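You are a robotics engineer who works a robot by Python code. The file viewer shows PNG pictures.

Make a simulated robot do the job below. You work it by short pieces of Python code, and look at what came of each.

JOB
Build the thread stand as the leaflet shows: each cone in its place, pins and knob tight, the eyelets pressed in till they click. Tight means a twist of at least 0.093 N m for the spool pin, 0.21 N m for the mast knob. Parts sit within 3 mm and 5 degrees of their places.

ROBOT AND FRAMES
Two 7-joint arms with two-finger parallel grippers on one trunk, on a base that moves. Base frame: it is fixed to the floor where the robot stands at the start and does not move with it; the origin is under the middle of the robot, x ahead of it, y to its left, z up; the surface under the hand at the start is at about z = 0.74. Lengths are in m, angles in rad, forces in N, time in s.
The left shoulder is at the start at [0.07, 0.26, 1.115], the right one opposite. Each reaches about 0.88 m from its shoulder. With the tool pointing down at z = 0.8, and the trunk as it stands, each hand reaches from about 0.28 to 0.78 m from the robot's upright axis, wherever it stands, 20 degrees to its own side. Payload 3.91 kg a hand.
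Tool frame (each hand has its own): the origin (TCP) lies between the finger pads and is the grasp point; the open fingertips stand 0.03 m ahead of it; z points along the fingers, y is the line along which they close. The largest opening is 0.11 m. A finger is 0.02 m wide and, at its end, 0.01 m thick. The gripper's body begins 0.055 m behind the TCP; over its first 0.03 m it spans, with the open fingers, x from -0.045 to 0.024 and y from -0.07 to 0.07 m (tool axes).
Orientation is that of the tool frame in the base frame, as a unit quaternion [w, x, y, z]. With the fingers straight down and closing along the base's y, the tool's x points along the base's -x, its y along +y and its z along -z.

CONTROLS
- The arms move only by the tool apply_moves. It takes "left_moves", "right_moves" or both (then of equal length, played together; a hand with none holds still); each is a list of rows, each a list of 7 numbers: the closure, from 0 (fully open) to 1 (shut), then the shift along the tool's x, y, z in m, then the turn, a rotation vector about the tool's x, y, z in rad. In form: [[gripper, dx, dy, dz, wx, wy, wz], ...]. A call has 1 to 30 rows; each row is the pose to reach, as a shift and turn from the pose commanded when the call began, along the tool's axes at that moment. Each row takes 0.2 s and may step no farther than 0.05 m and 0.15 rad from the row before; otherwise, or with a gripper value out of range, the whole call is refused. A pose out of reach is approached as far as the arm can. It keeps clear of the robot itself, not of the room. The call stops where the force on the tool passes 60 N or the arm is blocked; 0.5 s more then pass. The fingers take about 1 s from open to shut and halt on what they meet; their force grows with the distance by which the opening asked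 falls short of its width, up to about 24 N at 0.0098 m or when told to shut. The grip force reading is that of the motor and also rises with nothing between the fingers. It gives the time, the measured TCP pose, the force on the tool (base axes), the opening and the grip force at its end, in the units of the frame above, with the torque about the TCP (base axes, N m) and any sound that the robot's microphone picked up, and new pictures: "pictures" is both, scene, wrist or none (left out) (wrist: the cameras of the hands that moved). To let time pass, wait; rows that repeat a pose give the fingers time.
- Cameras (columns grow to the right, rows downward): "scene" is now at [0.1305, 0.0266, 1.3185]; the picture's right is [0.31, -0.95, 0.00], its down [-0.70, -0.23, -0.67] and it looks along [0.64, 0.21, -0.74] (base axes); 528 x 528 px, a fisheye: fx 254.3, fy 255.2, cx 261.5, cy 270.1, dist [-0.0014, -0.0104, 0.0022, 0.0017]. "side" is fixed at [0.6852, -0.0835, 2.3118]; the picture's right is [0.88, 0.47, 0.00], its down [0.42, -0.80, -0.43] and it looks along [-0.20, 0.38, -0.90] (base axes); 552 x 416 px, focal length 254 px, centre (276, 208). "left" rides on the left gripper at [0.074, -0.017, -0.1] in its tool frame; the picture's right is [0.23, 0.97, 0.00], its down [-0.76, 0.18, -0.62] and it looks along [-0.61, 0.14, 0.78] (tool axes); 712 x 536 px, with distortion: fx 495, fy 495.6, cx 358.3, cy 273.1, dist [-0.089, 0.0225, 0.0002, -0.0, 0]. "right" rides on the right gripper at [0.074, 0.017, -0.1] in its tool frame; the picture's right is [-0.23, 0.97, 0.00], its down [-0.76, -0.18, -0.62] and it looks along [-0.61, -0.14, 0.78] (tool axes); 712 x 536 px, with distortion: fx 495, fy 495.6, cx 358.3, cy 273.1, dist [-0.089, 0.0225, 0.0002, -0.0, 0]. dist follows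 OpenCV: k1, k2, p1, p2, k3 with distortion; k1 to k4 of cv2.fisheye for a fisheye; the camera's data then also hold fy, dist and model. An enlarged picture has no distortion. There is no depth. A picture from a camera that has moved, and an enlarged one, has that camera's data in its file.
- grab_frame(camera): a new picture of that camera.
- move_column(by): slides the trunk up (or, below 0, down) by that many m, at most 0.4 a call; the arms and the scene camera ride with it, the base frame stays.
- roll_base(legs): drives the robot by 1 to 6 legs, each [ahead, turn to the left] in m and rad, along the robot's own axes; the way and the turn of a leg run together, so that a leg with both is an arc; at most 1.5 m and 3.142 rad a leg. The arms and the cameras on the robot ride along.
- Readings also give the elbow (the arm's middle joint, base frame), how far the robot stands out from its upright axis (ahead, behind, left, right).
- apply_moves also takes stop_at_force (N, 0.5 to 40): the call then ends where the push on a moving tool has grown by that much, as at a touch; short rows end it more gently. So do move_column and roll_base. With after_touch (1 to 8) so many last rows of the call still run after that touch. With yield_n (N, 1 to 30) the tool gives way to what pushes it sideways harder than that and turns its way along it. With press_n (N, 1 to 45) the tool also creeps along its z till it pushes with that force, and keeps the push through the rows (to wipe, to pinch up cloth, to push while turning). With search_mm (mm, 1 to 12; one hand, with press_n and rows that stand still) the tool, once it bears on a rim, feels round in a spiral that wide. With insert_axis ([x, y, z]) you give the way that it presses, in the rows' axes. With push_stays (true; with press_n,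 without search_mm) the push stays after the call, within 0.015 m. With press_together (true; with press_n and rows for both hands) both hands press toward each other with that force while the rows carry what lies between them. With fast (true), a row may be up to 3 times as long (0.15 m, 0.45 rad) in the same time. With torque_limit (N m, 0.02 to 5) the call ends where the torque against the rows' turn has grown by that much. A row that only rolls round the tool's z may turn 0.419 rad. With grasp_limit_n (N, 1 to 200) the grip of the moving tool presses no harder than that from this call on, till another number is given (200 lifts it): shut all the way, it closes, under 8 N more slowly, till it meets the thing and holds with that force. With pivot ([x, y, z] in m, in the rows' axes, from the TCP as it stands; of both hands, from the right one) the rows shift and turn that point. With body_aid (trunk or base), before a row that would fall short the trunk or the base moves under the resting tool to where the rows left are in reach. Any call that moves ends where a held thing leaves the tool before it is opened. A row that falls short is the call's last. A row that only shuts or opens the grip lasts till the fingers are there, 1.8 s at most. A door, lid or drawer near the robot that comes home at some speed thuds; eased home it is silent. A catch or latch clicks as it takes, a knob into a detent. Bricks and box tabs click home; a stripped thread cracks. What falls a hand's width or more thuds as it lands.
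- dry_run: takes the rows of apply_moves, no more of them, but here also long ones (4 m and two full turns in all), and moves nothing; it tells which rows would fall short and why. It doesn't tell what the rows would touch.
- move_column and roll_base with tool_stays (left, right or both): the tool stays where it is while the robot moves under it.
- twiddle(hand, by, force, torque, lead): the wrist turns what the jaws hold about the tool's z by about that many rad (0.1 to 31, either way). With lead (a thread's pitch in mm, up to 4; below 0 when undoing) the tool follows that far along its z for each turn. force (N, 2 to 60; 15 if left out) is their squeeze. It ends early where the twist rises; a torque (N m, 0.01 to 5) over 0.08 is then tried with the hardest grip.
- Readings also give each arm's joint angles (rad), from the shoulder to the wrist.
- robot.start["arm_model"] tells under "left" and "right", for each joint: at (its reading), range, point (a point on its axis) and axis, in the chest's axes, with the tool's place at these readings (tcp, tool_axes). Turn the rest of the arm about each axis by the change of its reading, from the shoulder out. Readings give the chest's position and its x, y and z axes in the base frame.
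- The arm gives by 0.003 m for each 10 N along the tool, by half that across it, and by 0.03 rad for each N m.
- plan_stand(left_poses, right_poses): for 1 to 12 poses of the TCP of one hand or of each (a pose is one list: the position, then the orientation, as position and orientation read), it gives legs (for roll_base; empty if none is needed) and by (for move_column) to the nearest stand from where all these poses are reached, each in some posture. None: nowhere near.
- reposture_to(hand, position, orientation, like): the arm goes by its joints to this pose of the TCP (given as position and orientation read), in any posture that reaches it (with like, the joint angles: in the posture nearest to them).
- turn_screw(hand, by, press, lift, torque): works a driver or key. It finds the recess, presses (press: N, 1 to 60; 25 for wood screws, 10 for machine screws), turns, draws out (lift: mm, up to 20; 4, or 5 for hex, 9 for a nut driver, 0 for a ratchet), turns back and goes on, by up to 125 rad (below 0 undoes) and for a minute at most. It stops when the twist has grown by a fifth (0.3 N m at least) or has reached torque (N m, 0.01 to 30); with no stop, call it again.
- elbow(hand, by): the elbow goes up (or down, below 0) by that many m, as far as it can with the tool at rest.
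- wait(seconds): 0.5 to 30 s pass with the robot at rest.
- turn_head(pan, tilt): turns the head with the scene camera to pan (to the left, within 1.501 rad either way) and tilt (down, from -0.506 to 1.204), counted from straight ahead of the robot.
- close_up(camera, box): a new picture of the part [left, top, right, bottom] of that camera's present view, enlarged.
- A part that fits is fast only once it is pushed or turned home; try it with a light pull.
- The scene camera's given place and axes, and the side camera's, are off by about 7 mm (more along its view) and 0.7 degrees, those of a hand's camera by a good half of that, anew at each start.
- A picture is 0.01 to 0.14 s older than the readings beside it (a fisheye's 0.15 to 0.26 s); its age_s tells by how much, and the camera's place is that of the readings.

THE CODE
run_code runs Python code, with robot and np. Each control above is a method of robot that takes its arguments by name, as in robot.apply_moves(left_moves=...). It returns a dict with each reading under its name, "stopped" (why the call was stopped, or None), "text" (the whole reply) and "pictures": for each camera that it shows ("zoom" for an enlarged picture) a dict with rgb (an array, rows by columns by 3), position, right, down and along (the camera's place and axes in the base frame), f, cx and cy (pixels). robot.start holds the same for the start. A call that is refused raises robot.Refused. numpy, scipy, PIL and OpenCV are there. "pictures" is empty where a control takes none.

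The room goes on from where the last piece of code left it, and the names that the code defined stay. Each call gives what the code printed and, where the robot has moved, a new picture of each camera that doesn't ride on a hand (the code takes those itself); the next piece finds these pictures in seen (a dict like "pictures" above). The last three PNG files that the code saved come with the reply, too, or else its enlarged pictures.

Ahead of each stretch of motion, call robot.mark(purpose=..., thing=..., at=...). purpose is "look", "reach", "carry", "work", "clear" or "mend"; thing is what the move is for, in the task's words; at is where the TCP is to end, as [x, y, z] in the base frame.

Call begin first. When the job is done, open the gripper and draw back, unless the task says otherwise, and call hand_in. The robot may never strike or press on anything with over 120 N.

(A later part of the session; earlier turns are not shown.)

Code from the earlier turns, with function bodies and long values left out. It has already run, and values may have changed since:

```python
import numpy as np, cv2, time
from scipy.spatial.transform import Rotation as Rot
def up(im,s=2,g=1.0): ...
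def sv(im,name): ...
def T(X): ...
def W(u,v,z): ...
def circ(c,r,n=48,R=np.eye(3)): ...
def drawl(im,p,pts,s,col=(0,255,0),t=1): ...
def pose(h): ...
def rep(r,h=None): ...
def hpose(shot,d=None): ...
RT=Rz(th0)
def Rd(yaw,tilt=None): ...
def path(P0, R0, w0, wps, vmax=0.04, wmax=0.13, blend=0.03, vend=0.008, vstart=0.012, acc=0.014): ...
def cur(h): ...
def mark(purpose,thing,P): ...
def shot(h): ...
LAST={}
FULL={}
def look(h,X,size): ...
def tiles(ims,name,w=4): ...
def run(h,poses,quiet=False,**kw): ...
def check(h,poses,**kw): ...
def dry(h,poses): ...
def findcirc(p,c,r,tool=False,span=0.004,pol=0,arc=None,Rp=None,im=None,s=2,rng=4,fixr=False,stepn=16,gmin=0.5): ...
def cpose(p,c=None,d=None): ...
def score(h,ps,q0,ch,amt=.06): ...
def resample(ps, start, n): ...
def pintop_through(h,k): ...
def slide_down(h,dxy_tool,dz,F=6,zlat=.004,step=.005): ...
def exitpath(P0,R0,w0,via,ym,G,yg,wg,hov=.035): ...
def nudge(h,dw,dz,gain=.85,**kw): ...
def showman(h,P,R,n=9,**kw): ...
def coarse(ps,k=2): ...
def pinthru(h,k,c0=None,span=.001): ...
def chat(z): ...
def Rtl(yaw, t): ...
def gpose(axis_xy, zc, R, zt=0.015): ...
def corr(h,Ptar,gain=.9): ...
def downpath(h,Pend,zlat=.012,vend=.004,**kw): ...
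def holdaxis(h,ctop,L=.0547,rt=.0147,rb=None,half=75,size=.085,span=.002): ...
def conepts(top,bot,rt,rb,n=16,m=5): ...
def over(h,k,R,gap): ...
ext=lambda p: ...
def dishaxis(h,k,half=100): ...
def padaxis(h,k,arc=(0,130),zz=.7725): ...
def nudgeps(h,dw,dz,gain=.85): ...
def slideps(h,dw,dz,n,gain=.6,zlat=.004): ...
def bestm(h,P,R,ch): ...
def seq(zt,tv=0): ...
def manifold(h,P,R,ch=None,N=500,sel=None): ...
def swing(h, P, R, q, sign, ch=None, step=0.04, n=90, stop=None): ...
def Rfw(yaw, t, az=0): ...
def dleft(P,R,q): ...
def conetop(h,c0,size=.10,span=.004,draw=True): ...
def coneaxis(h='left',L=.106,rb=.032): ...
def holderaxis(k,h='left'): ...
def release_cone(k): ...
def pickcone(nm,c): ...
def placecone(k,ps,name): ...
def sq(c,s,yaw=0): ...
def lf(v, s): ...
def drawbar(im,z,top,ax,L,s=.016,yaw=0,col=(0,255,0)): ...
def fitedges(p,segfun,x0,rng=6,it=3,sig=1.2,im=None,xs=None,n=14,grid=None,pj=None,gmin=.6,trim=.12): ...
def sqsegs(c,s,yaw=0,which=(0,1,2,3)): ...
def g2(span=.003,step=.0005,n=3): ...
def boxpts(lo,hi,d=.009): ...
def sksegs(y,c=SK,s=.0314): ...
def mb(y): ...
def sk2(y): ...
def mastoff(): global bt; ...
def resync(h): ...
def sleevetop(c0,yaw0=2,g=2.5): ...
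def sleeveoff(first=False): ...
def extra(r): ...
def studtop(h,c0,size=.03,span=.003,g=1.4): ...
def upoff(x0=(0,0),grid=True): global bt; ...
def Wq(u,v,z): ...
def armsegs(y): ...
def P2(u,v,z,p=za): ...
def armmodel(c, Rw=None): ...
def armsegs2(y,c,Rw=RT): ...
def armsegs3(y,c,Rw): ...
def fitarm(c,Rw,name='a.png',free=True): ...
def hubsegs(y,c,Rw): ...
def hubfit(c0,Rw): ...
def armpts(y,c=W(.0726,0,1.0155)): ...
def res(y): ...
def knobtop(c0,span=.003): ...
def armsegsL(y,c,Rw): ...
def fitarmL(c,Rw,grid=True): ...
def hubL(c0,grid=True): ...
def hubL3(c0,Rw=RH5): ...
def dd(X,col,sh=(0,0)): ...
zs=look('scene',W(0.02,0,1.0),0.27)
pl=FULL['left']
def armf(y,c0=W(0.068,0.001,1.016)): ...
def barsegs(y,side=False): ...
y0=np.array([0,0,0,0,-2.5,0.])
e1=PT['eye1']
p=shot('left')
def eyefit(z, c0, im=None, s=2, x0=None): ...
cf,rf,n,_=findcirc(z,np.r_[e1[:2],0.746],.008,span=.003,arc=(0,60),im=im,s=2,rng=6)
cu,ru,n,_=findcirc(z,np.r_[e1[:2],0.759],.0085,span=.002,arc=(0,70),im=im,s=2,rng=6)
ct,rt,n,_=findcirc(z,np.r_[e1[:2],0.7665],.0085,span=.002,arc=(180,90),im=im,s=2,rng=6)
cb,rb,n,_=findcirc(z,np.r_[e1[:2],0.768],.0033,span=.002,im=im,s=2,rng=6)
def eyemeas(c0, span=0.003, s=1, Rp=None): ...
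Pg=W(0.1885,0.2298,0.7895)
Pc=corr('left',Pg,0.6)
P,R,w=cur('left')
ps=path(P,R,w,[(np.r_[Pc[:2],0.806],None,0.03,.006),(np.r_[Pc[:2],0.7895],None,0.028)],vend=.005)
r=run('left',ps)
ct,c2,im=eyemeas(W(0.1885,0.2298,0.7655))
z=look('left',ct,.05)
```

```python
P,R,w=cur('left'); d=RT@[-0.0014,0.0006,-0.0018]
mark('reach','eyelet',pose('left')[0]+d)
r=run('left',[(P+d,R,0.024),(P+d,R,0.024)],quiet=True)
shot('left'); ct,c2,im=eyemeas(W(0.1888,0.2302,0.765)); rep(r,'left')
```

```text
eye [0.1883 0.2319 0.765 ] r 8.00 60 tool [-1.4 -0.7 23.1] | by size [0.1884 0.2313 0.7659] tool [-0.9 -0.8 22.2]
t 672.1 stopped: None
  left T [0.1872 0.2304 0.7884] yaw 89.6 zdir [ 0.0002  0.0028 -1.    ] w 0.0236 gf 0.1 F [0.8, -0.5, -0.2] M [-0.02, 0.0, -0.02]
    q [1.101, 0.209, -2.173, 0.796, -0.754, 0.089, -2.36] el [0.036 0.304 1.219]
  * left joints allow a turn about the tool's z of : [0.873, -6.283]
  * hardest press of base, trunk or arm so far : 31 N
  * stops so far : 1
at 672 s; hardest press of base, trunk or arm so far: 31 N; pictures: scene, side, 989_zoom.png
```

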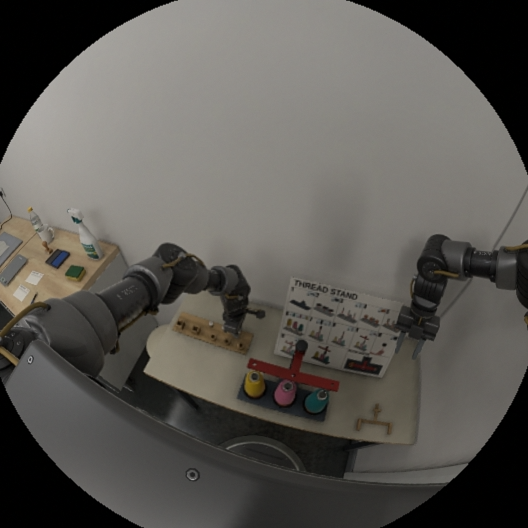

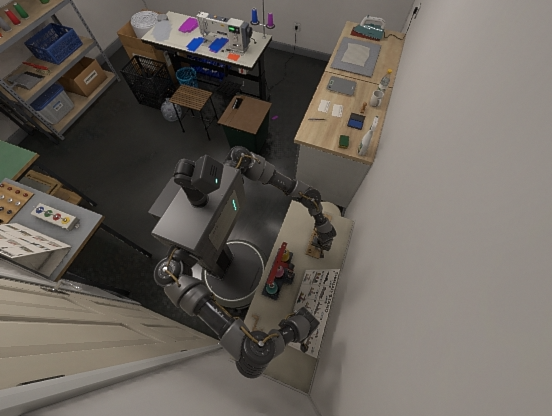

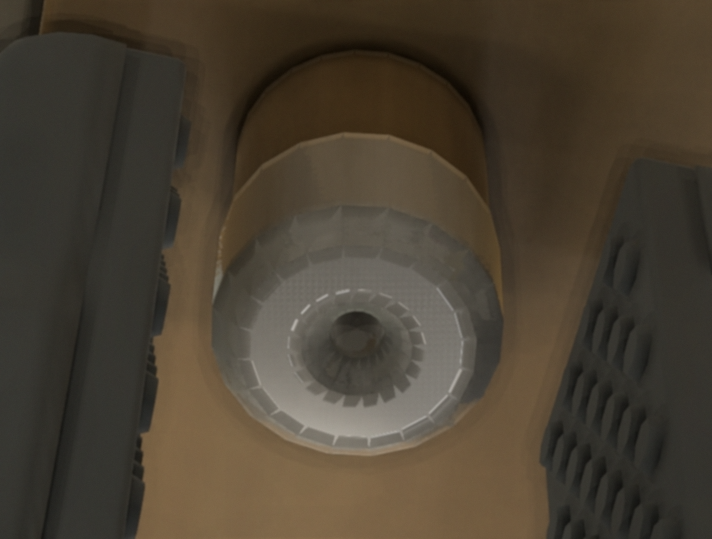

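```python
P,R,w=cur('left'); d=RT@[0.0003,0.0003,0.0016]
r=run('left',[(P+d,R,0.021),(P+d,R,0.003)],quiet=True); rep(r,'left'); extra(r)
shot('left'); ct,c2,im=eyemeas(W(0.1885,0.231,0.765))
z=look('left',ct,.045)
tiles([im,up(z['rgb'],1,1.5)],'t.png',2)
```

```text
t 672.8 stopped: None
  left T [0.1874 0.2316 0.7896] yaw 89.6 zdir [ 0.  0. -1.] w 0.0146 gf 24.2 F [-0.9, 0.0, 0.4] M [-0.01, 0.02, -0.01]
    q [1.107, 0.211, -2.171, 0.801, -0.756, 0.089, -2.358] el [0.04  0.308 1.221]
  * left joints allow a turn about the tool's z of : [0.873, -6.283]
  * hardest press of base, trunk or arm so far : 31 N
  * stops so far : 1
[]
eye [0.1872 0.2324 0.765 ] r 7.74 33 tool [-1.7  1.1 25.1] | by size [0.1868 0.2345 0.7615] tool [-3.8  1.6 28.6]
at 673 s; hardest press of base, trunk or arm so far: 31 N; pictures: scene, side, t.png
```

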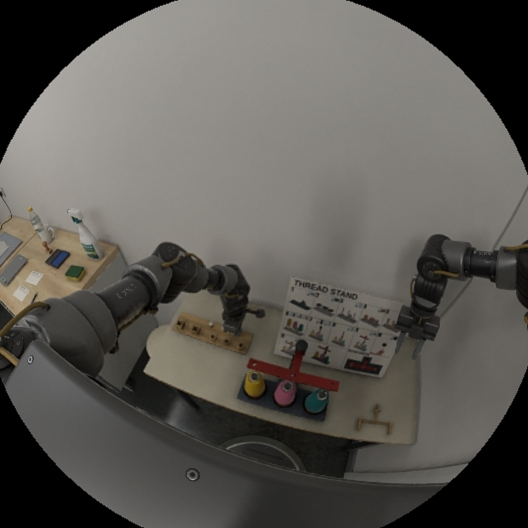

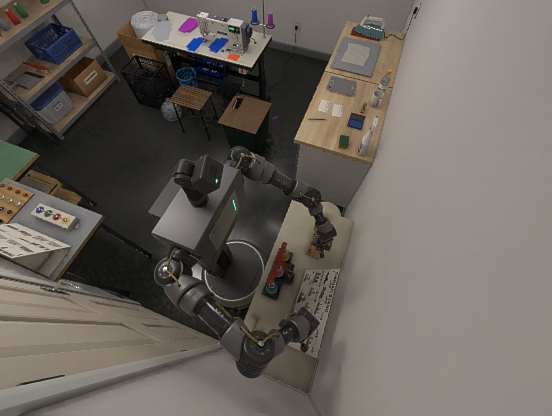

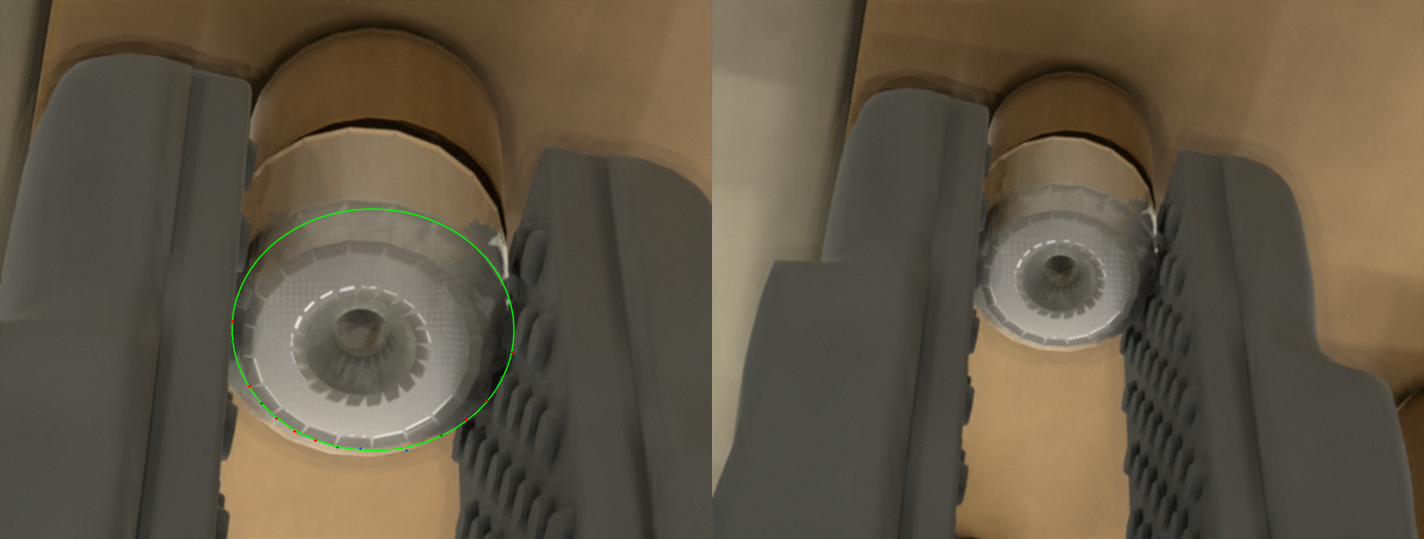

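```python
def Rbar(pitch=-2.5,roll=0.,yaw=90): return RT@Rot.from_rotvec(np.radians([roll,pitch,0])).as_matrix()@RT.T@Rd(yaw)
HL=W(-0.007,0.101,1.003); Rb=Rbar()
P,R,w=cur('left'); Ph_=HL-Rb@[0,0,0.0385+0.022]
ps=path(P,R,w,[(P+[0,0,.022],None,None,.008),(W(0.15,0.21,0.95),None,None,.08),(Ph_+RT@[0.03,0.025,0.02],Rb,None,.03),(Ph_,Rb,None)],vstart=.006,vend=.006)
held=np.array([[0,0,.0385],[0,0,.032]])
print(len(ps),dry('left',ps)); check('left',ps,skip=('eye1',))
for a in ps: print(T(a[0]).round(3),end=' ')
```

```text
13 (0, 'every row is in reach')
 check left 13 rows; ik err max 0.0000 q end [ 1.58  0.2  -1.93  2.27 -1.31 -0.26 -1.08] | 
   margins [1.35 0.6  0.41 0.24 0.16 1.75 0.67] elbow v 0.3 0.39 z 1.23 1.41
[0.187 0.232 0.802] [0.183 0.229 0.828] [0.173 0.223 0.865] [0.162 0.217 0.902] [0.147 0.207 0.937] [0.127 0.195 0.969] [0.104 0.18  0.997] [0.079 0.164 1.023] [0.054 0.148 1.049] [0.031 0.133 1.071] [0.01  0.117 1.075] [-0.003  0.107  1.068] [-0.01   0.101  1.063]
at 673 s; hardest press of base, trunk or arm so far: 31 N; pictures: scene, side
```

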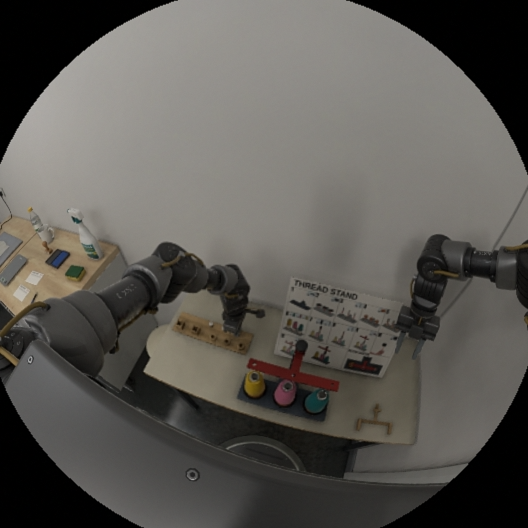

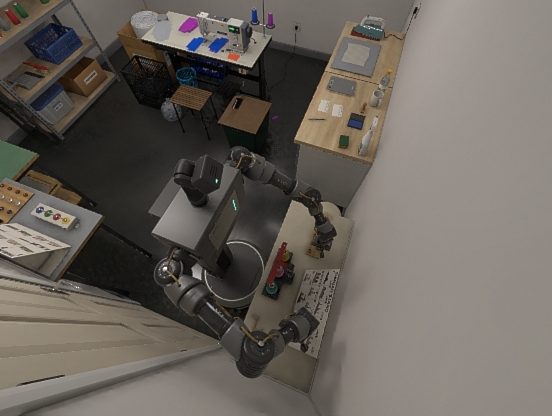

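```python
mark('carry','eyelet',HL-Rb@[0,0,0.031])
r=run('left',ps); extra(r)
p=shot('left'); P,R=pose('left')
z=look('left',P+R@[0,0,.042],.05)
tiles([p['rgb'],up(z['rgb'],1,1.3)],'t.png',2)
```

```text
t 675.8 stopped: None
  left T [-0.011   0.1014  1.0625] yaw 89.8 zdir [ 0.0429  0.0057 -0.9991] w 0.0146 gf 24.3 F [0.2, 0.1, 0.5] M [0.02, 0.02, 0.0]
    q [1.614, 0.175, -1.988, 2.267, -1.248, -0.26, -1.079] el [0.087 0.289 1.413]
  * left joints allow a turn about the tool's z of : [1.92, -4.014]
  * hardest press of base, trunk or arm so far : 31 N
  * stops so far : 1
    off cmd mm [-1.4  0.4 -0.9] mrad [ 5.9  0.7 -4.1]
[]
at 676 s; hardest press of base, trunk or arm so far: 31 N; pictures: scene, side, t.png
```

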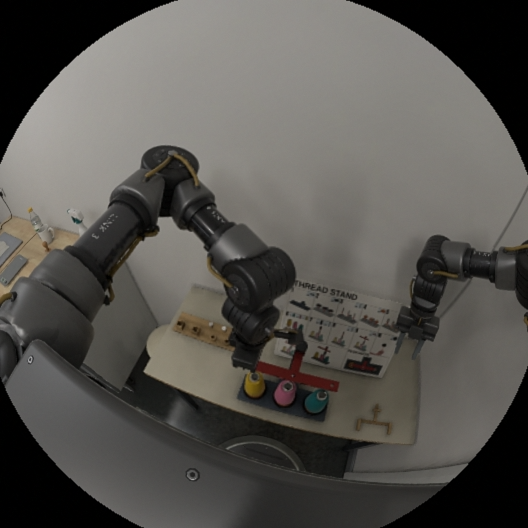

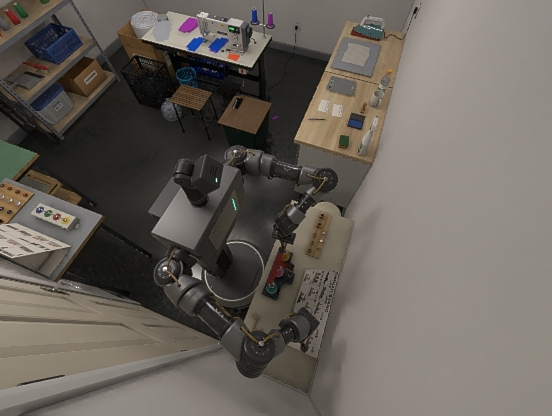

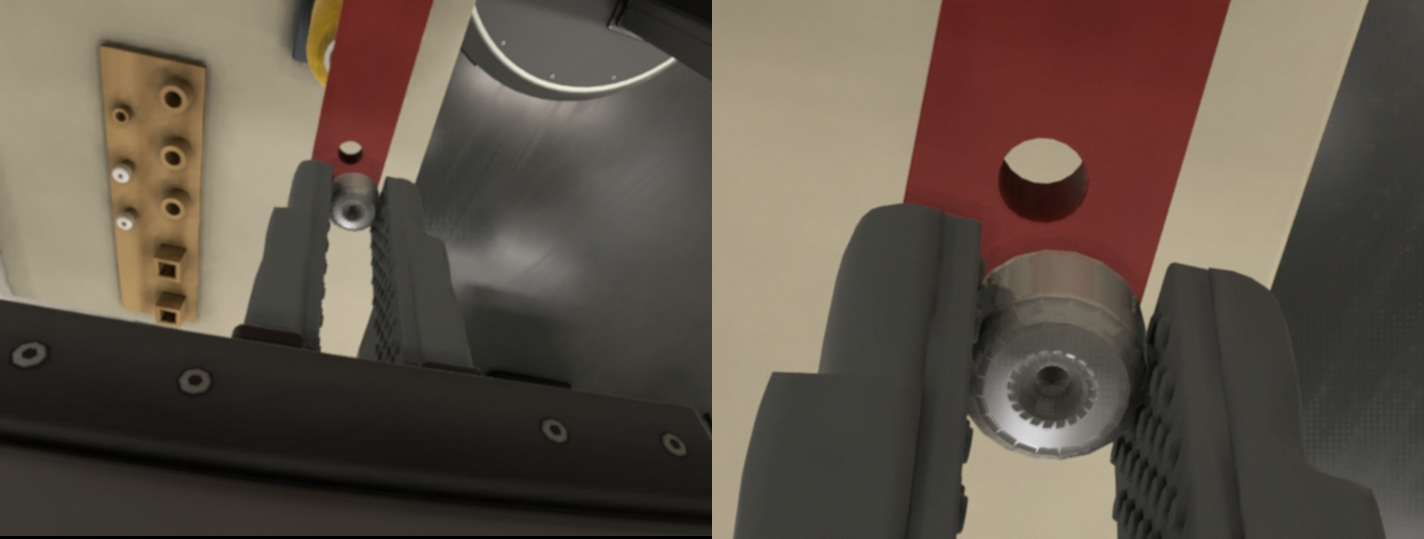

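```python
p1=p; z1=z
# M hole in the picture from the knob and in the scene picture
c,r_,n,_=findcirc(pl,W(-.006,.001,1.003),.0042,span=.004,im=None,rng=3); print('M hole pl',T(c),r_,n); cM1=c; o1=cpose(pl)[0]
hs=[]
for v in(.101,.001,-.099):
    c,r_,n,_=findcirc(zs,W(-.006,v,1.005),.0042,span=.004,rng=3); print('hole scene',T(c),r_,n); hs.append(c)
o2=cpose(zs)[0]
def tri2(o1,a,o2,b):
    d1=(a-o1)/np.linalg.norm(a-o1); d2=(b-o2)/np.linalg.norm(b-o2); t=np.linalg.lstsq(np.c_[d1,-d2],o2-o1,rcond=None)[0]; return o1+t[0]*d1,o2+t[1]*d2
print('M tri',[T(x) for x in tri2(o1,cM1,o2,hs[1])])
im=up(z['rgb'],2,1.8)
cL,rL,n,_=findcirc(z,HL,.0042,span=.004,im=im,rng=6); o3=cpose(z)[0]; print('L hole now',T(cL),rL,n,T(o3))
print('L tri',[T(x) for x in tri2(o3,cL,o2,hs[0])])
# bar width in the present picture at an assumed height
def bsegs(y,c,Rw=None,v0=-.045,v1=-.004):
    Rr=RT@Rot.from_rotvec(np.radians([0,-2.5,y[2]])).as_matrix(); f=lambda u,v,z:c+Rr@np.array([u,v,z])
    return [(f(y[0],v0,0),f(y[0],v1,0)),(f(y[1],v0,0),f(y[1],v1,0))]
im2=up(p['rgb'],1,1.5)
y,n,e=fitedges(p,lambda y:bsegs(y,cL),[.013,-.013,0],rng=5,sig=.8,im=im2,xs=[1e-3,1e-3,1],n=30); print('bar edges',y,n,e,'width',y[0]-y[1])
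sv(im,'a.png'); sv(im2,'b.png')
```

```text
M hole pl [-0.0054  0.0026  1.003 ] 0.0041251259732307454 113
hole scene [-0.0064  0.0996  1.005 ] 0.00323263515820219 120
hole scene [-0.0059  0.0001  1.005 ] 0.0042993660796764805 120
hole scene [-0.0069 -0.0999  1.005 ] 0.004361478946483466 90
M tri [array([-0.0046,  0.0017,  1.0049]), array([-0.0057,  0.    ,  1.0045])]
L hole now [-0.0058  0.1017  1.003 ] 0.004544731732303205 118 [0.0015 0.0242 1.1665]
L tri [array([-0.0057,  0.1005,  1.0055]), array([-0.0065,  0.0996,  1.0051])]
bar edges [ 0.013  -0.0129 -0.7365] 60 0.11736230964916058 width 0.025903917482136107
at 676 s; hardest press of base, trunk or arm so far: 31 N; pictures: a.png, b.png
```

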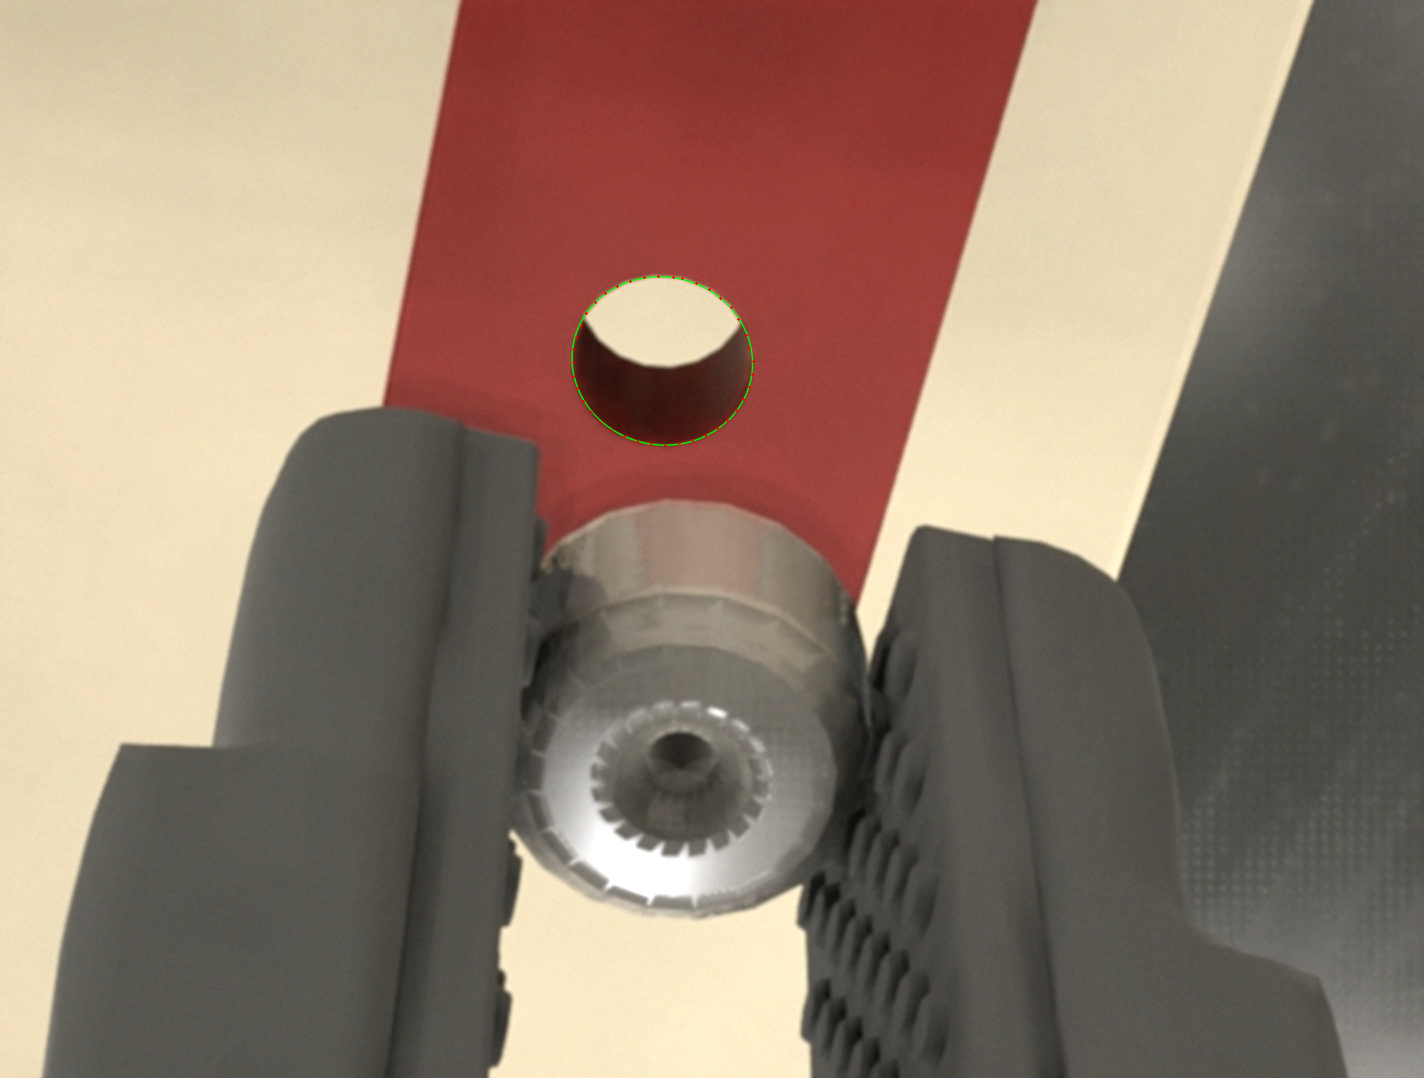

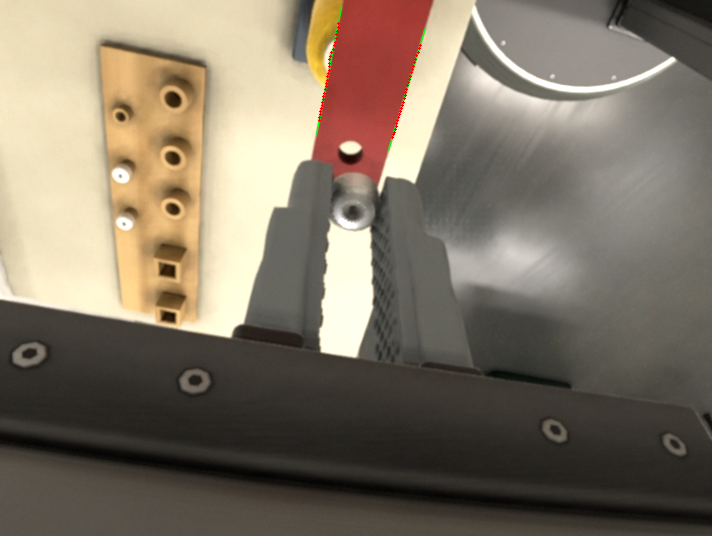

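```python
def eyeheld(z0=.023,x0=-.001):
    Ph,Rh=hpose(LAST['left']); z=look('left',Ph+Rh@[x0,0,z0+.003],.03); im=up(z['rgb'],1,1.6); o=cpose(z)[0]; ot=Rh.T@(o-Ph); a0=np.arctan2(ot[1],ot[0])
    def arc(c,r,m,hf,n=8):
        a=a0+np.radians(np.linspace(m-hf,m+hf,n+1)); X=Ph+(c+r*np.c_[np.cos(a),np.sin(a),0*a])@Rh.T; return list(zip(X[:-1],X[1:]))
    res={}
    for nm,zz,rr,m,hf in(('under',z0+.008,.00795,0,50),('cyl',z0,.00795,180,45),('cylN',z0,.00795,0,40),('flat',z0-.002,.00596,0,50)):
        y,n,e=fitedges(z,lambda y:arc(np.array([y[0],y[1],zz]),rr,m,hf),[x0,0],rng=6,im=im,n=4,grid=g2(.0012,n=6),gmin=.4)
        res[nm]=np.r_[y,zz]; print(nm,(res[nm]*1e3).round(2),n,round(e,2))
    return res,im
res,im=eyeheld(); sv(cv2.resize(im,None,fx=2,fy=2),'a.png')
```

```text
Traceback (most recent call last):
  File "code220", line 10, in <module>
    res,im=eyeheld(); sv(cv2.resize(im,None,fx=2,fy=2),'a.png')
           ~~~~~~~^^
  File "code220", line 7, in eyeheld
    y,n,e=fitedges(z,lambda y:arc(np.array([y[0],y[1],zz]),rr,m,hf),[x0,0],rng=6,im=im,n=4,grid=g2(.0012,n=6),gmin=.4)
          ~~~~~~~~^^^^^^^^^^^^^^^^^^^^^^^^^^^^^^^^^^^^^^^^^^^^^^^^^^^^^^^^^^^^^^^^^^^^^^^^^^^^^^^^^^^^^^^^^^^^^^^^^^^^
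  File "code155", line 18, in fitedges
    s_=np.sqrt(gn(*samp(x+dx))).sum()
                        ~^~~
ValueError: operands could not be broadcast together with shapes (2,) (6,)
at 676 s; hardest press of base, trunk or arm so far: 31 N; pictures: 1002_zoom.png
```

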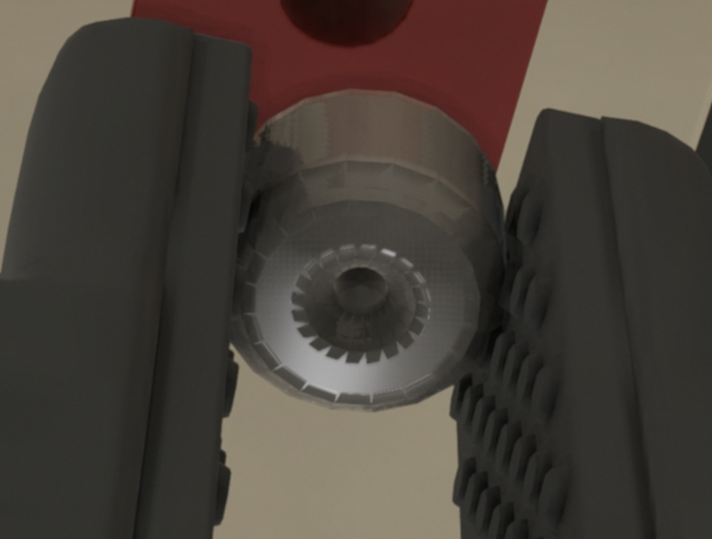

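```python
def eyeheld(z0=.023,x0=-.001):
    Ph,Rh=hpose(LAST['left']); z=look('left',Ph+Rh@[x0,0,z0+.003],.03); im=up(z['rgb'],1,1.6); o=cpose(z)[0]; ot=Rh.T@(o-Ph); a0=np.arctan2(ot[1],ot[0])
    def arc(c,r,m,hf,n=8):
        a=a0+np.radians(np.linspace(m-hf,m+hf,n+1)); X=Ph+(c+r*np.c_[np.cos(a),np.sin(a),0*a])@Rh.T; return list(zip(X[:-1],X[1:]))
    res={}; G=[np.array([a,b]) for a in np.arange(-1.6e-3,1.61e-3,.2e-3) for b in np.arange(-.8e-3,.81e-3,.2e-3)]
    for nm,zz,rr,m,hf in(('under',z0+.008,.00795,0,50),('cyl',z0,.00795,180,45)):
        y,n,e=fitedges(z,lambda y:arc(np.array([y[0],y[1],zz]),rr,m,hf),[x0,0],rng=5,im=im,n=4,grid=G,gmin=.4)
        res[nm]=np.r_[y,zz]; print(nm,(res[nm]*1e3).round(2),n,round(e,2))
    for nm,zz,rr,m,hf in(('cylN',z0,.00795,0,40),('flat',z0-.002,.00596,0,50)):
        y,n,e=fitedges(z,lambda y:arc(np.array([y[0],y[1],zz]),rr,m,hf),res['cyl'][:2],rng=7,im=im,n=4,gmin=.2)
        res[nm]=np.r_[y,zz]; print(nm,(res[nm]*1e3).round(2),n,round(e,2))
    return res,im
res,im=eyeheld(); sv(cv2.resize(im,None,fx=2,fy=2),'a.png')
```

```text
under [-0.27  0.17 31.  ] 32 0.5
cyl [-0.46  0.21 23.  ] 27 0.37
cylN [-0.32  0.12 23.  ] 32 0.46
flat [-0.47  0.02 21.  ] 29 1.84
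at 676 s; hardest press of base, trunk or arm so far: 31 N; pictures: a.png
```

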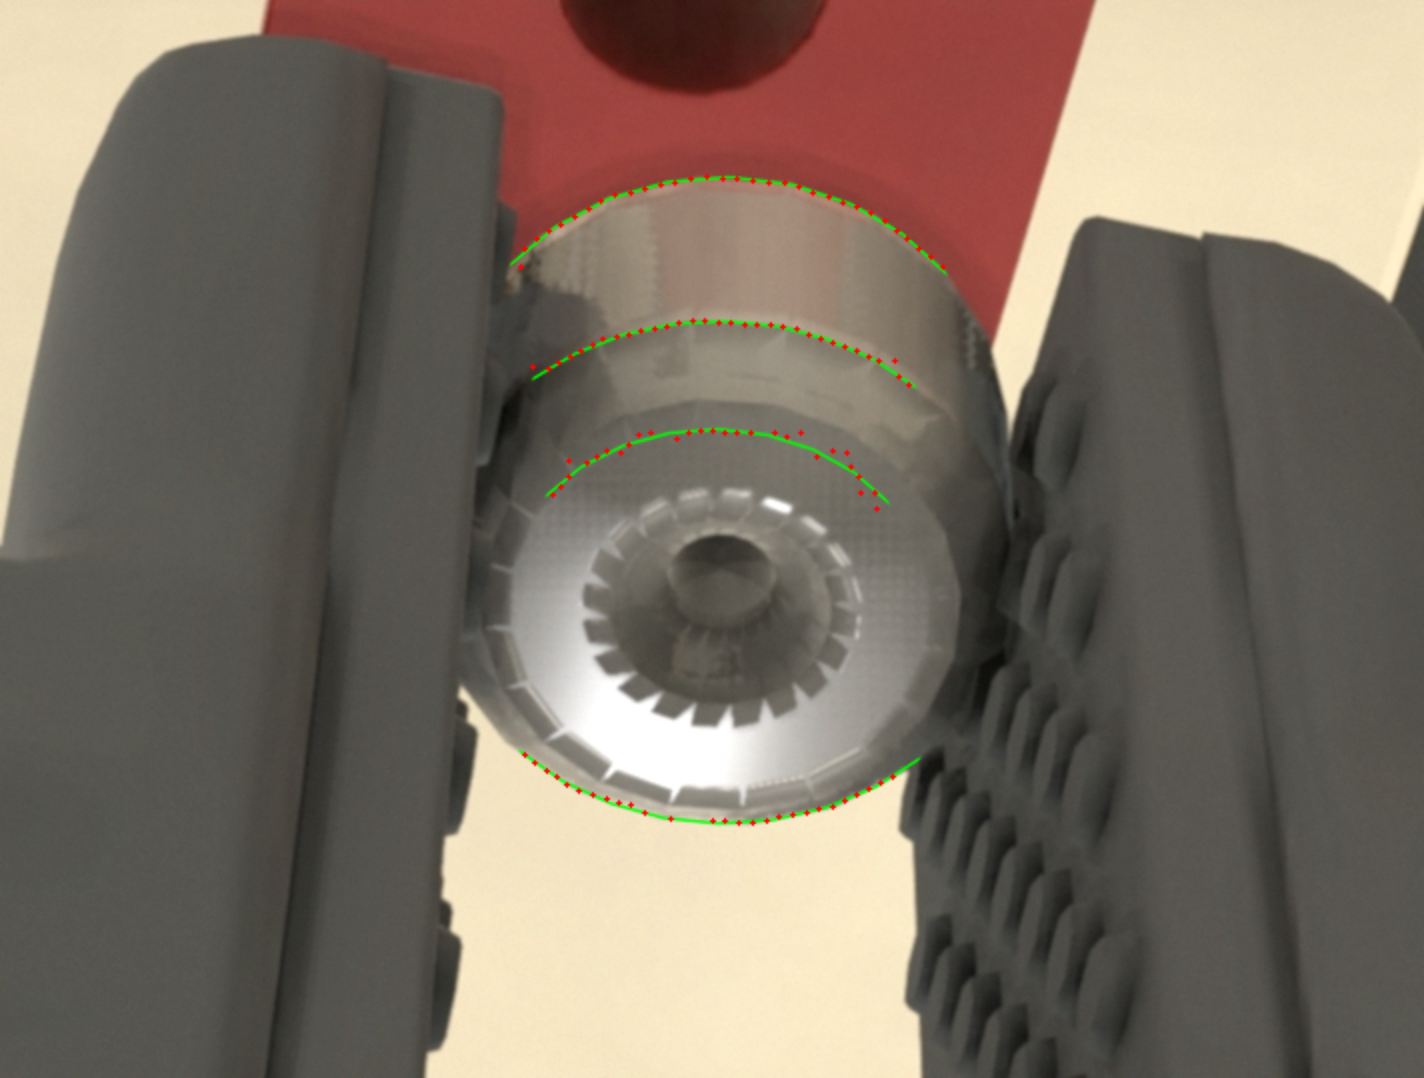

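```python
ET=np.array([0.0,0.0001,0.0385])
def holemeas(c0,span=.002,arc=None,showbar=True):
    Ph,Rh=hpose(LAST['left']); z=look('left',c0+RT@[0,-.006,0],.036); im=up(z['rgb'],1,1.8); o=cpose(z)[0]
    # depth from the bar's width
    y,n,e=fitedges(FULL['left'],lambda y:bsegs(y,c0,v0=-.045,v1=-.012),[.013,-.013,0],rng=5,sig=.8,xs=[1e-3,1e-3,1],n=30)
    wd=y[0]-y[1]; k=.0259/wd; cz=o+(c0+RT@[(y[0]+y[1])/2,0,0]-o)*k
    c,r_,n2,_=findcirc(z,cz,.00452,span=span,im=im,s=1,rng=5,arc=arc,fixr=True)
    t=Rh.T@(c-Ph); print('bar w %.2f yaw %.1f'%(wd*1e3,y[2]),n,round(e,2),'mid u %.4f'%T(cz)[0],'| hole',T(c),n2,'tool',(t*1e3).round(1),'| hole-tip (table) mm',(RT.T@(Rh@np.r_[(t-ET)[:2],0])*1e3).round(1),'gap %.1f'%((t[2]-ET[2])*1e3))
    return c,Rh@np.r_[(t-ET)[:2],0],t[2]-ET[2],im
c,dw,gap,im=holemeas(cL)
P,R,w=cur('left'); zd=R[:,2]
ps=[(P+dw*.7+zd*(gap-.005)*.4,R,w),(P+dw*.85+zd*(gap-.005)*.8,R,w),(P+dw*.85+zd*(gap-.005),R,w)]
r=run('left',ps); extra(r)
shot('left'); c,dw,gap,im2=holemeas(c,arc=(0,60))
tiles([im,im2],'t.png',2)
```

```text
bar w 25.88 yaw -0.8 60 0.13 mid u -0.0058 | hole [-0.0059  0.1017  1.0029] 111 tool [-0.2 -1.2 60. ] | hole-tip (table) mm [1.3 0.2 0.1] gap 21.5
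t 676.9 stopped: None
  left T [-0.0081  0.1009  1.0455] yaw 89.8 zdir [ 0.044   0.0014 -0.999 ] w 0.0146 gf 24.7 F [-0.3, 0.3, -0.2] M [-0.03, 0.03, 0.0]
    q [1.574, 0.18, -2.007, 2.227, -1.237, -0.295, -1.122] el [0.086 0.287 1.395]
  * left joints allow a turn about the tool's z of : [1.745, -4.014]
  * hardest press of base, trunk or arm so far : 31 N
  * stops so far : 1
    off cmd mm [-0.3 -0.2 -1.5] mrad [ 1.5 -0.4 -4.2]
[]
bar w 26.01 yaw -0.4 60 0.1 mid u -0.0062 | hole [-0.0063  0.1015  1.0035] 59 tool [ 0.   0.4 41.9] | hole-tip (table) mm [-0.3 -0.  -0. ] gap 3.4
at 677 s; hardest press of base, trunk or arm so far: 31 N; pictures: scene, side, t.png
```

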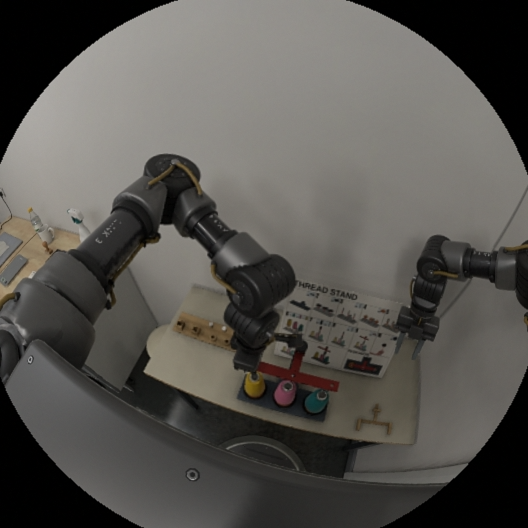

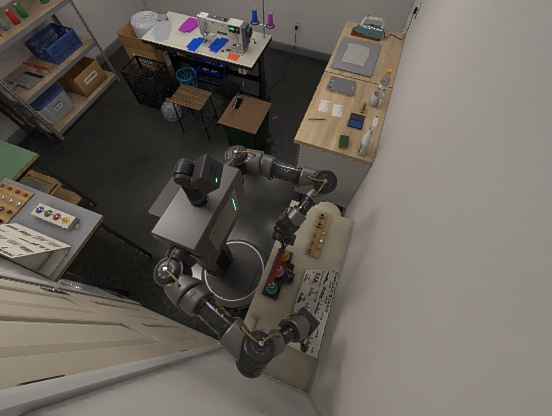

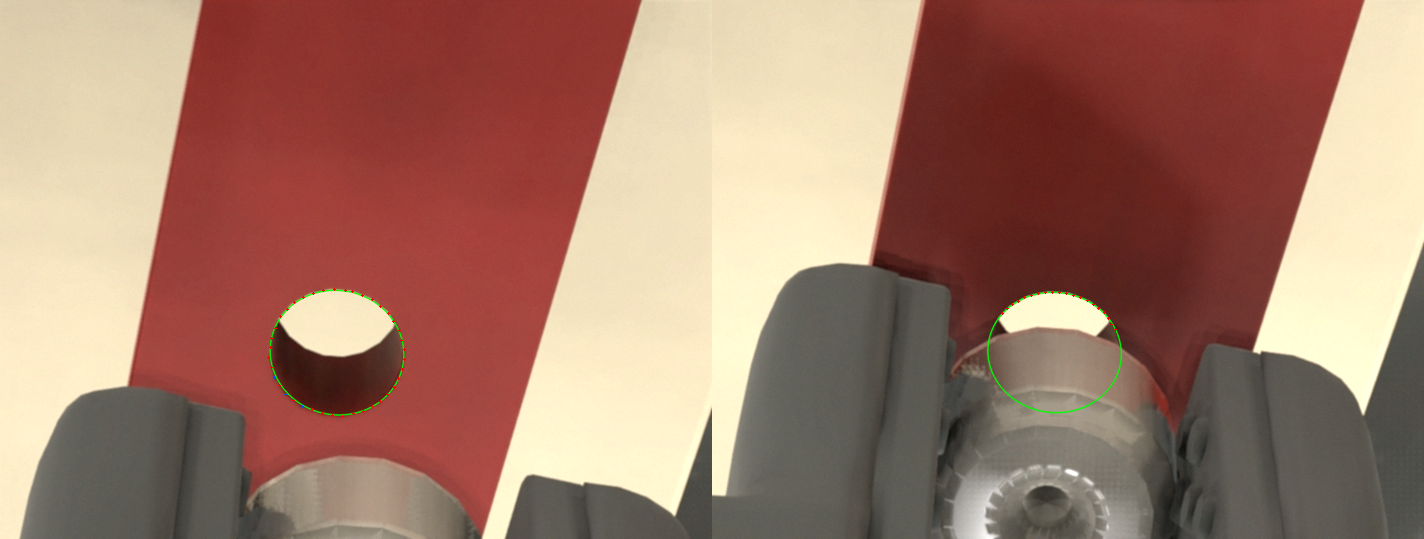

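```python
P,R,w=cur('left'); zd=R[:,2]; Pa=pose('left')[0].copy(); gap0=gap
ps=[(P+zd*d,R,w) for d in (.003,.006,.009,.012)]
mark('work','eyelet',Pa+zd*(gap+.008))
r=run('left',ps,stop_at_force=4); extra(r)
print('went',(pose('left')[0]-Pa)@zd*1e3,'gap was',gap0*1e3)
p=shot('left'); P,R=pose('left')
y,n,e=fitedges(p,lambda y:bsegs(y,c,v0=-.045,v1=-.012),[.013,-.013,0],rng=5,sig=.8,xs=[1e-3,1e-3,1],n=30); print(y,y[0]-y[1])
z=look('left',P+R@[0,0,.032],.045)
tiles([p['rgb'],up(z['rgb'],1,1.5)],'t.png',2)
```

```text
t 678.2 stopped: None
  left T [-0.0081  0.1017  1.0351] yaw 89.8 zdir [ 0.0427  0.0029 -0.9991] w 0.0146 gf 23.8 F [-1.4, 0.7, 0.2] M [0.02, 0.0, 0.0]
    q [1.55, 0.178, -2.019, 2.206, -1.234, -0.318, -1.14] el [0.084 0.288 1.387]
  * left joints allow a turn about the tool's z of : [1.745, -4.014]
  * hardest press of base, trunk or arm so far : 31 N
  * stops so far : 1
    off cmd mm [-0.8  0.5  0.1] mrad [ 3.   0.9 -4.2]
[]
went 10.389654071602916 gap was 3.422198890691855
[ 0.0129 -0.0129 -0.5694] 0.025813451123523404
at 678 s; hardest press of base, trunk or arm so far: 31 N; pictures: scene, side, t.png
```

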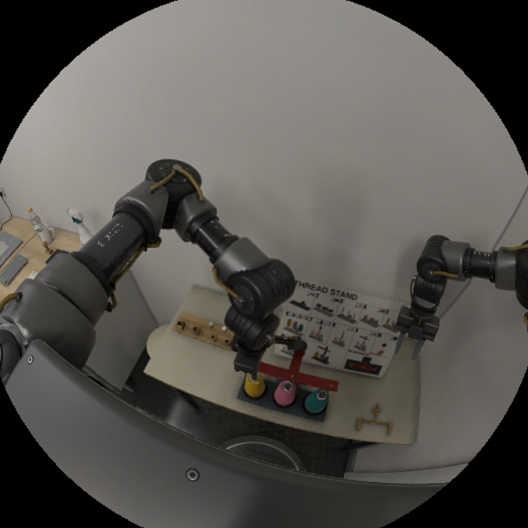

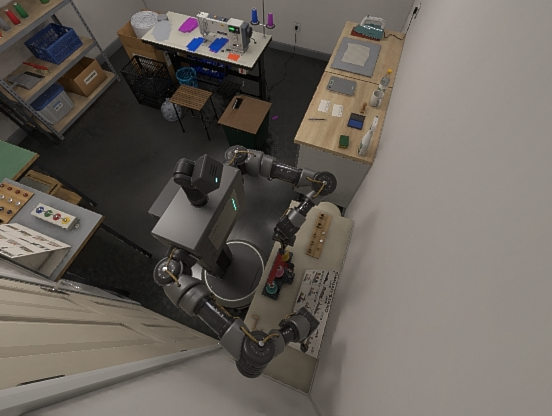

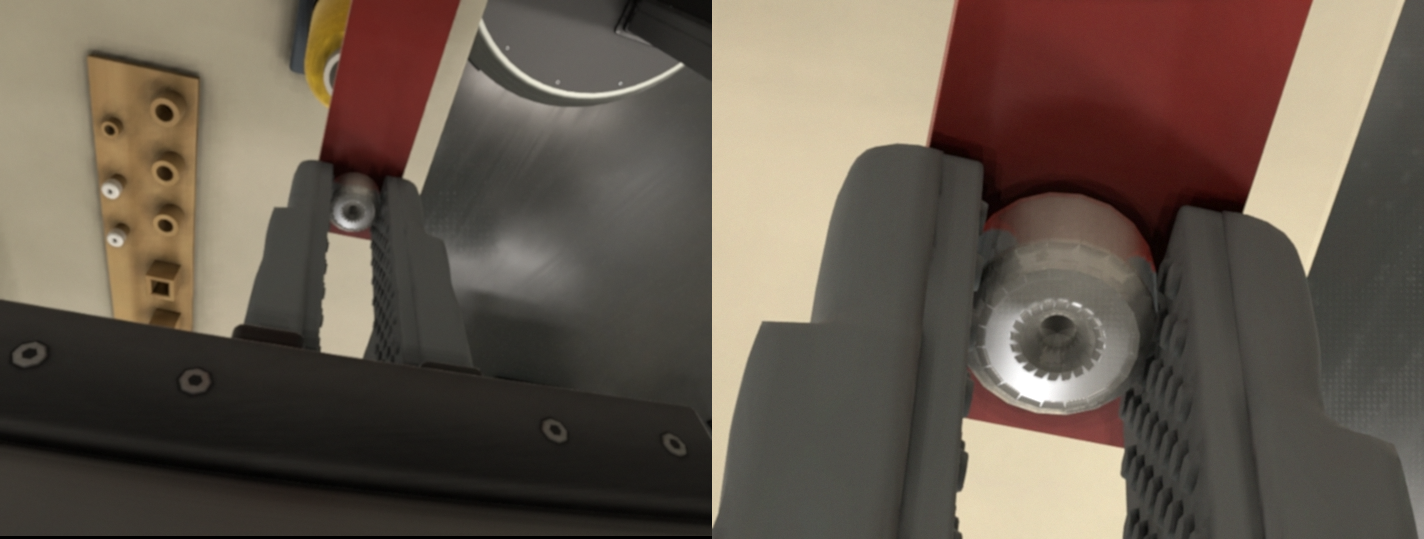

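```python
P,R,w=cur('left'); zd=R[:,2]; Pa=pose('left')[0].copy()
ps=[(P+zd*d,R,w) for d in np.arange(.002,.0141,.002)]
mark('work','eyelet',Pa+zd*.002)
r=run('left',ps,stop_at_force=18); extra(r)
print('went',(RT.T@(pose('left')[0]-Pa)*1e3).round(1))
p=shot('left'); P,R=pose('left')
y,n,e=fitedges(p,lambda y:bsegs(y,c,v0=-.045,v1=-.012),[.013,-.013,0],rng=5,sig=.8,xs=[1e-3,1e-3,1],n=30); print(y,y[0]-y[1])
z=look('left',P+R@[0,0,.032],.045)
tiles([p['rgb'],up(z['rgb'],1,1.5)],'t.png',2)
```

```text
t 680.2 stopped: stopped in row 7 (left hand): the force on the tool changed by as much as was asked; the commanded pose now lies on the row's line, as far along as the tool got
  left T [-0.0081  0.1051  1.0294] yaw 89.9 zdir [ 0.0446  0.0099 -0.999 ] w 0.0146 gf 23.9 F [-2.8, 3.3, 7.6] M [0.05, -0.03, 0.05]
    q [1.536, 0.182, -2.028, 2.201, -1.236, -0.333, -1.143] el [0.085 0.291 1.381]
  * left joints allow a turn about the tool's z of : [1.745, -4.189]
  * hardest press of base, trunk or arm so far : 31 N
  * stops so far : 1
    off cmd mm [-1.4  3.9  8.4] mrad [ 9.9 -0.9 -1.2]
["stopped in row 7 (left hand): the force on the tool changed by as much as was asked; the commanded pose now lies on the row's line, as far along as the tool got"]
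went [ 0.   3.4 -5.7]
[ 0.0125 -0.0124 -0.6497] 0.024927376566540885
at 680 s; hardest press of base, trunk or arm so far: 31 N; pictures: scene, side, t.png
```

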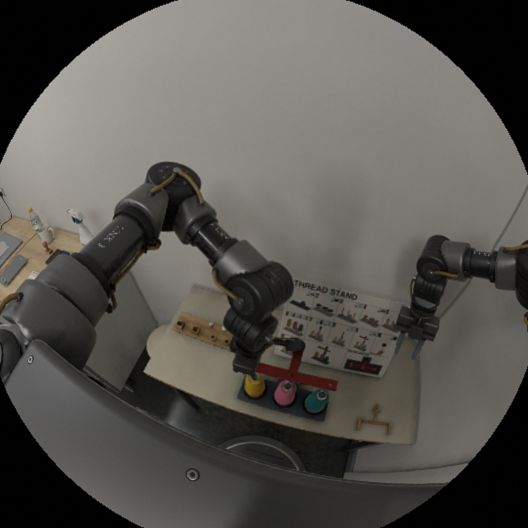

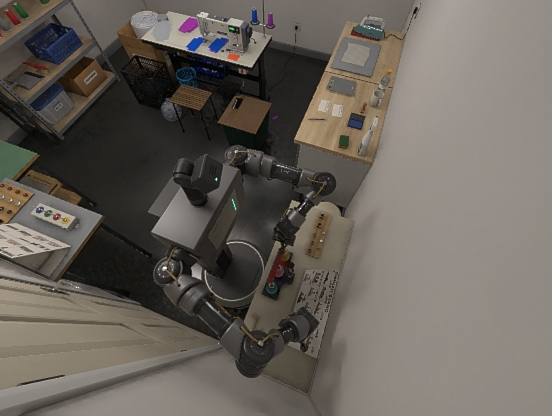

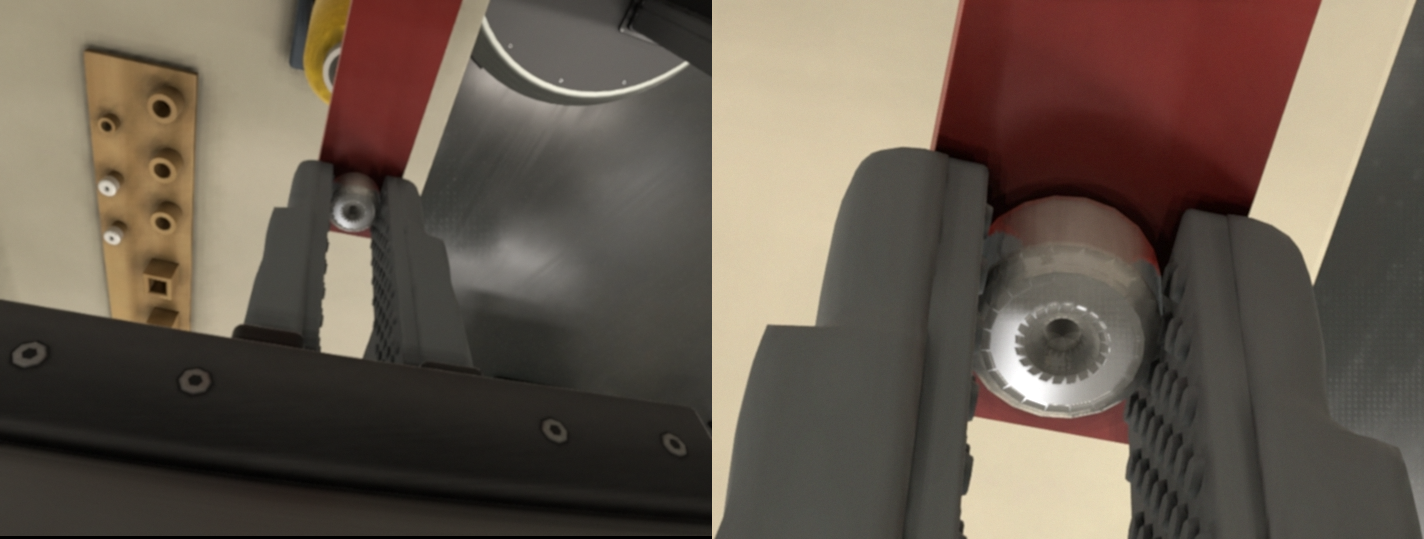

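```python
print(r['text'])
def barintool(c0,v0=-.045,v1=-.012):
    # bar's top plane under the tool from the two edges (width 25.9 as seen): height and slope along the bar
    p=FULL['left']; Ph,Rh=hpose(LAST['left'])
    def sg(y):
        Rr=RT@Rot.from_rotvec(np.radians([y[2],-2.5,y[3]])).as_matrix(); c=c0+RT@[y[0],0,y[1]]; f=lambda u,v:c+Rr@np.array([u,v,0])
        return [(f(.01295,v0),f(.01295,v1)),(f(-.01295,v0),f(-.01295,v1))]
    y,n,e=fitedges(p,sg,[0,0,0,0],rng=6,sig=.8,xs=[1e-3,1e-3,1,1],n=40,it=4,trim=.02); c=c0+RT@[y[0],0,y[1]]
    print('bar',T(c),'roll %.1f yaw %.1f'%(y[2],y[3]),n,round(e,2),'in tool',(Rh.T@(c-Ph)*1e3).round(1)); return c,y
Ph,Rh=hpose(LAST['left']); cb,y=barintool(Ph+Rh@[0,0,.032],v0=-.055)
```

```text
time: 680.2
left_position: [0.5421, 0.3163, 1.0294]
left_orientation: [-0.02, 0.75, -0.661, 0.011]
left_wrist_force: [-2.8, 3.3, 7.6]
left_moment: [0.05, -0.03, 0.05]
left_gripper_width: 0.0146
left_grip_force: 23.9
left_joint angles: [1.536, 0.182, -2.028, 2.201, -1.236, -0.333, -1.143]
left_elbow: [0.6107, 0.5125, 1.3813]
right_position: [0.7191, -0.0565, 1.0496]
right_orientation: [0.104, 0.977, -0.108, -0.155]
right_wrist_force: [-0.4, 0.7, 0.7]
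right_moment: [-0.02, -0.01, -0.03]
right_gripper_width: 0.0419
right_grip_force: 0.1
right_joint angles: [1.693, 0.368, -2.269, 1.503, -1.213, 0.41, -0.178]
right_elbow: [0.6687, -0.1581, 1.4354]
left joints allow a turn about the tool's z of: [1.745, -4.189]
trunk travel left (down, up): [-0.918, 0.022]
robot x, y, heading: [0.2007, 0.1631, 0.107]
stands out: [0.617, 0.284, 0.381, 0.456]
chest position: [0.1989, 0.1649, 1.4081]
chest axes: [[0.9939, 0.1104, 0.0009], [-0.1104, 0.9939, -0.0003], [-0.0009, 0.0002, 1.0]]
head pan, tilt: [0.318, 0.834]
hardest press of base, trunk or arm so far: 31 N
stops so far: 1
stopped in row 7 (left hand): the force on the tool changed by as much as was asked; the commanded pose now lies on the row's line, as far along as the tool got
bar [-0.0065  0.1054  0.9985] roll 0.5 yaw -0.8 74 0.08 in tool [-0.   0.3 31.4]
at 680 s; hardest press of base, trunk or arm so far: 31 N; pictures: none, as the robot has not moved
```

```python
shot('scene'); zs2=look('scene',W(0.02,0,1.0),0.27)
im=up(zs2['rgb'],2,1.8); f=armf(y0)
for a,b in barsegs(y0): drawl(im,zs2,[a,b],2)
for v in(.1,0,-.1): drawl(im,zs2,circ(f(-.075,v,-.007),.00425),2)
sv(im,'a.png')
```

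```text
at 680 s; hardest press of base, trunk or arm so far: 31 N; pictures: a.png
```

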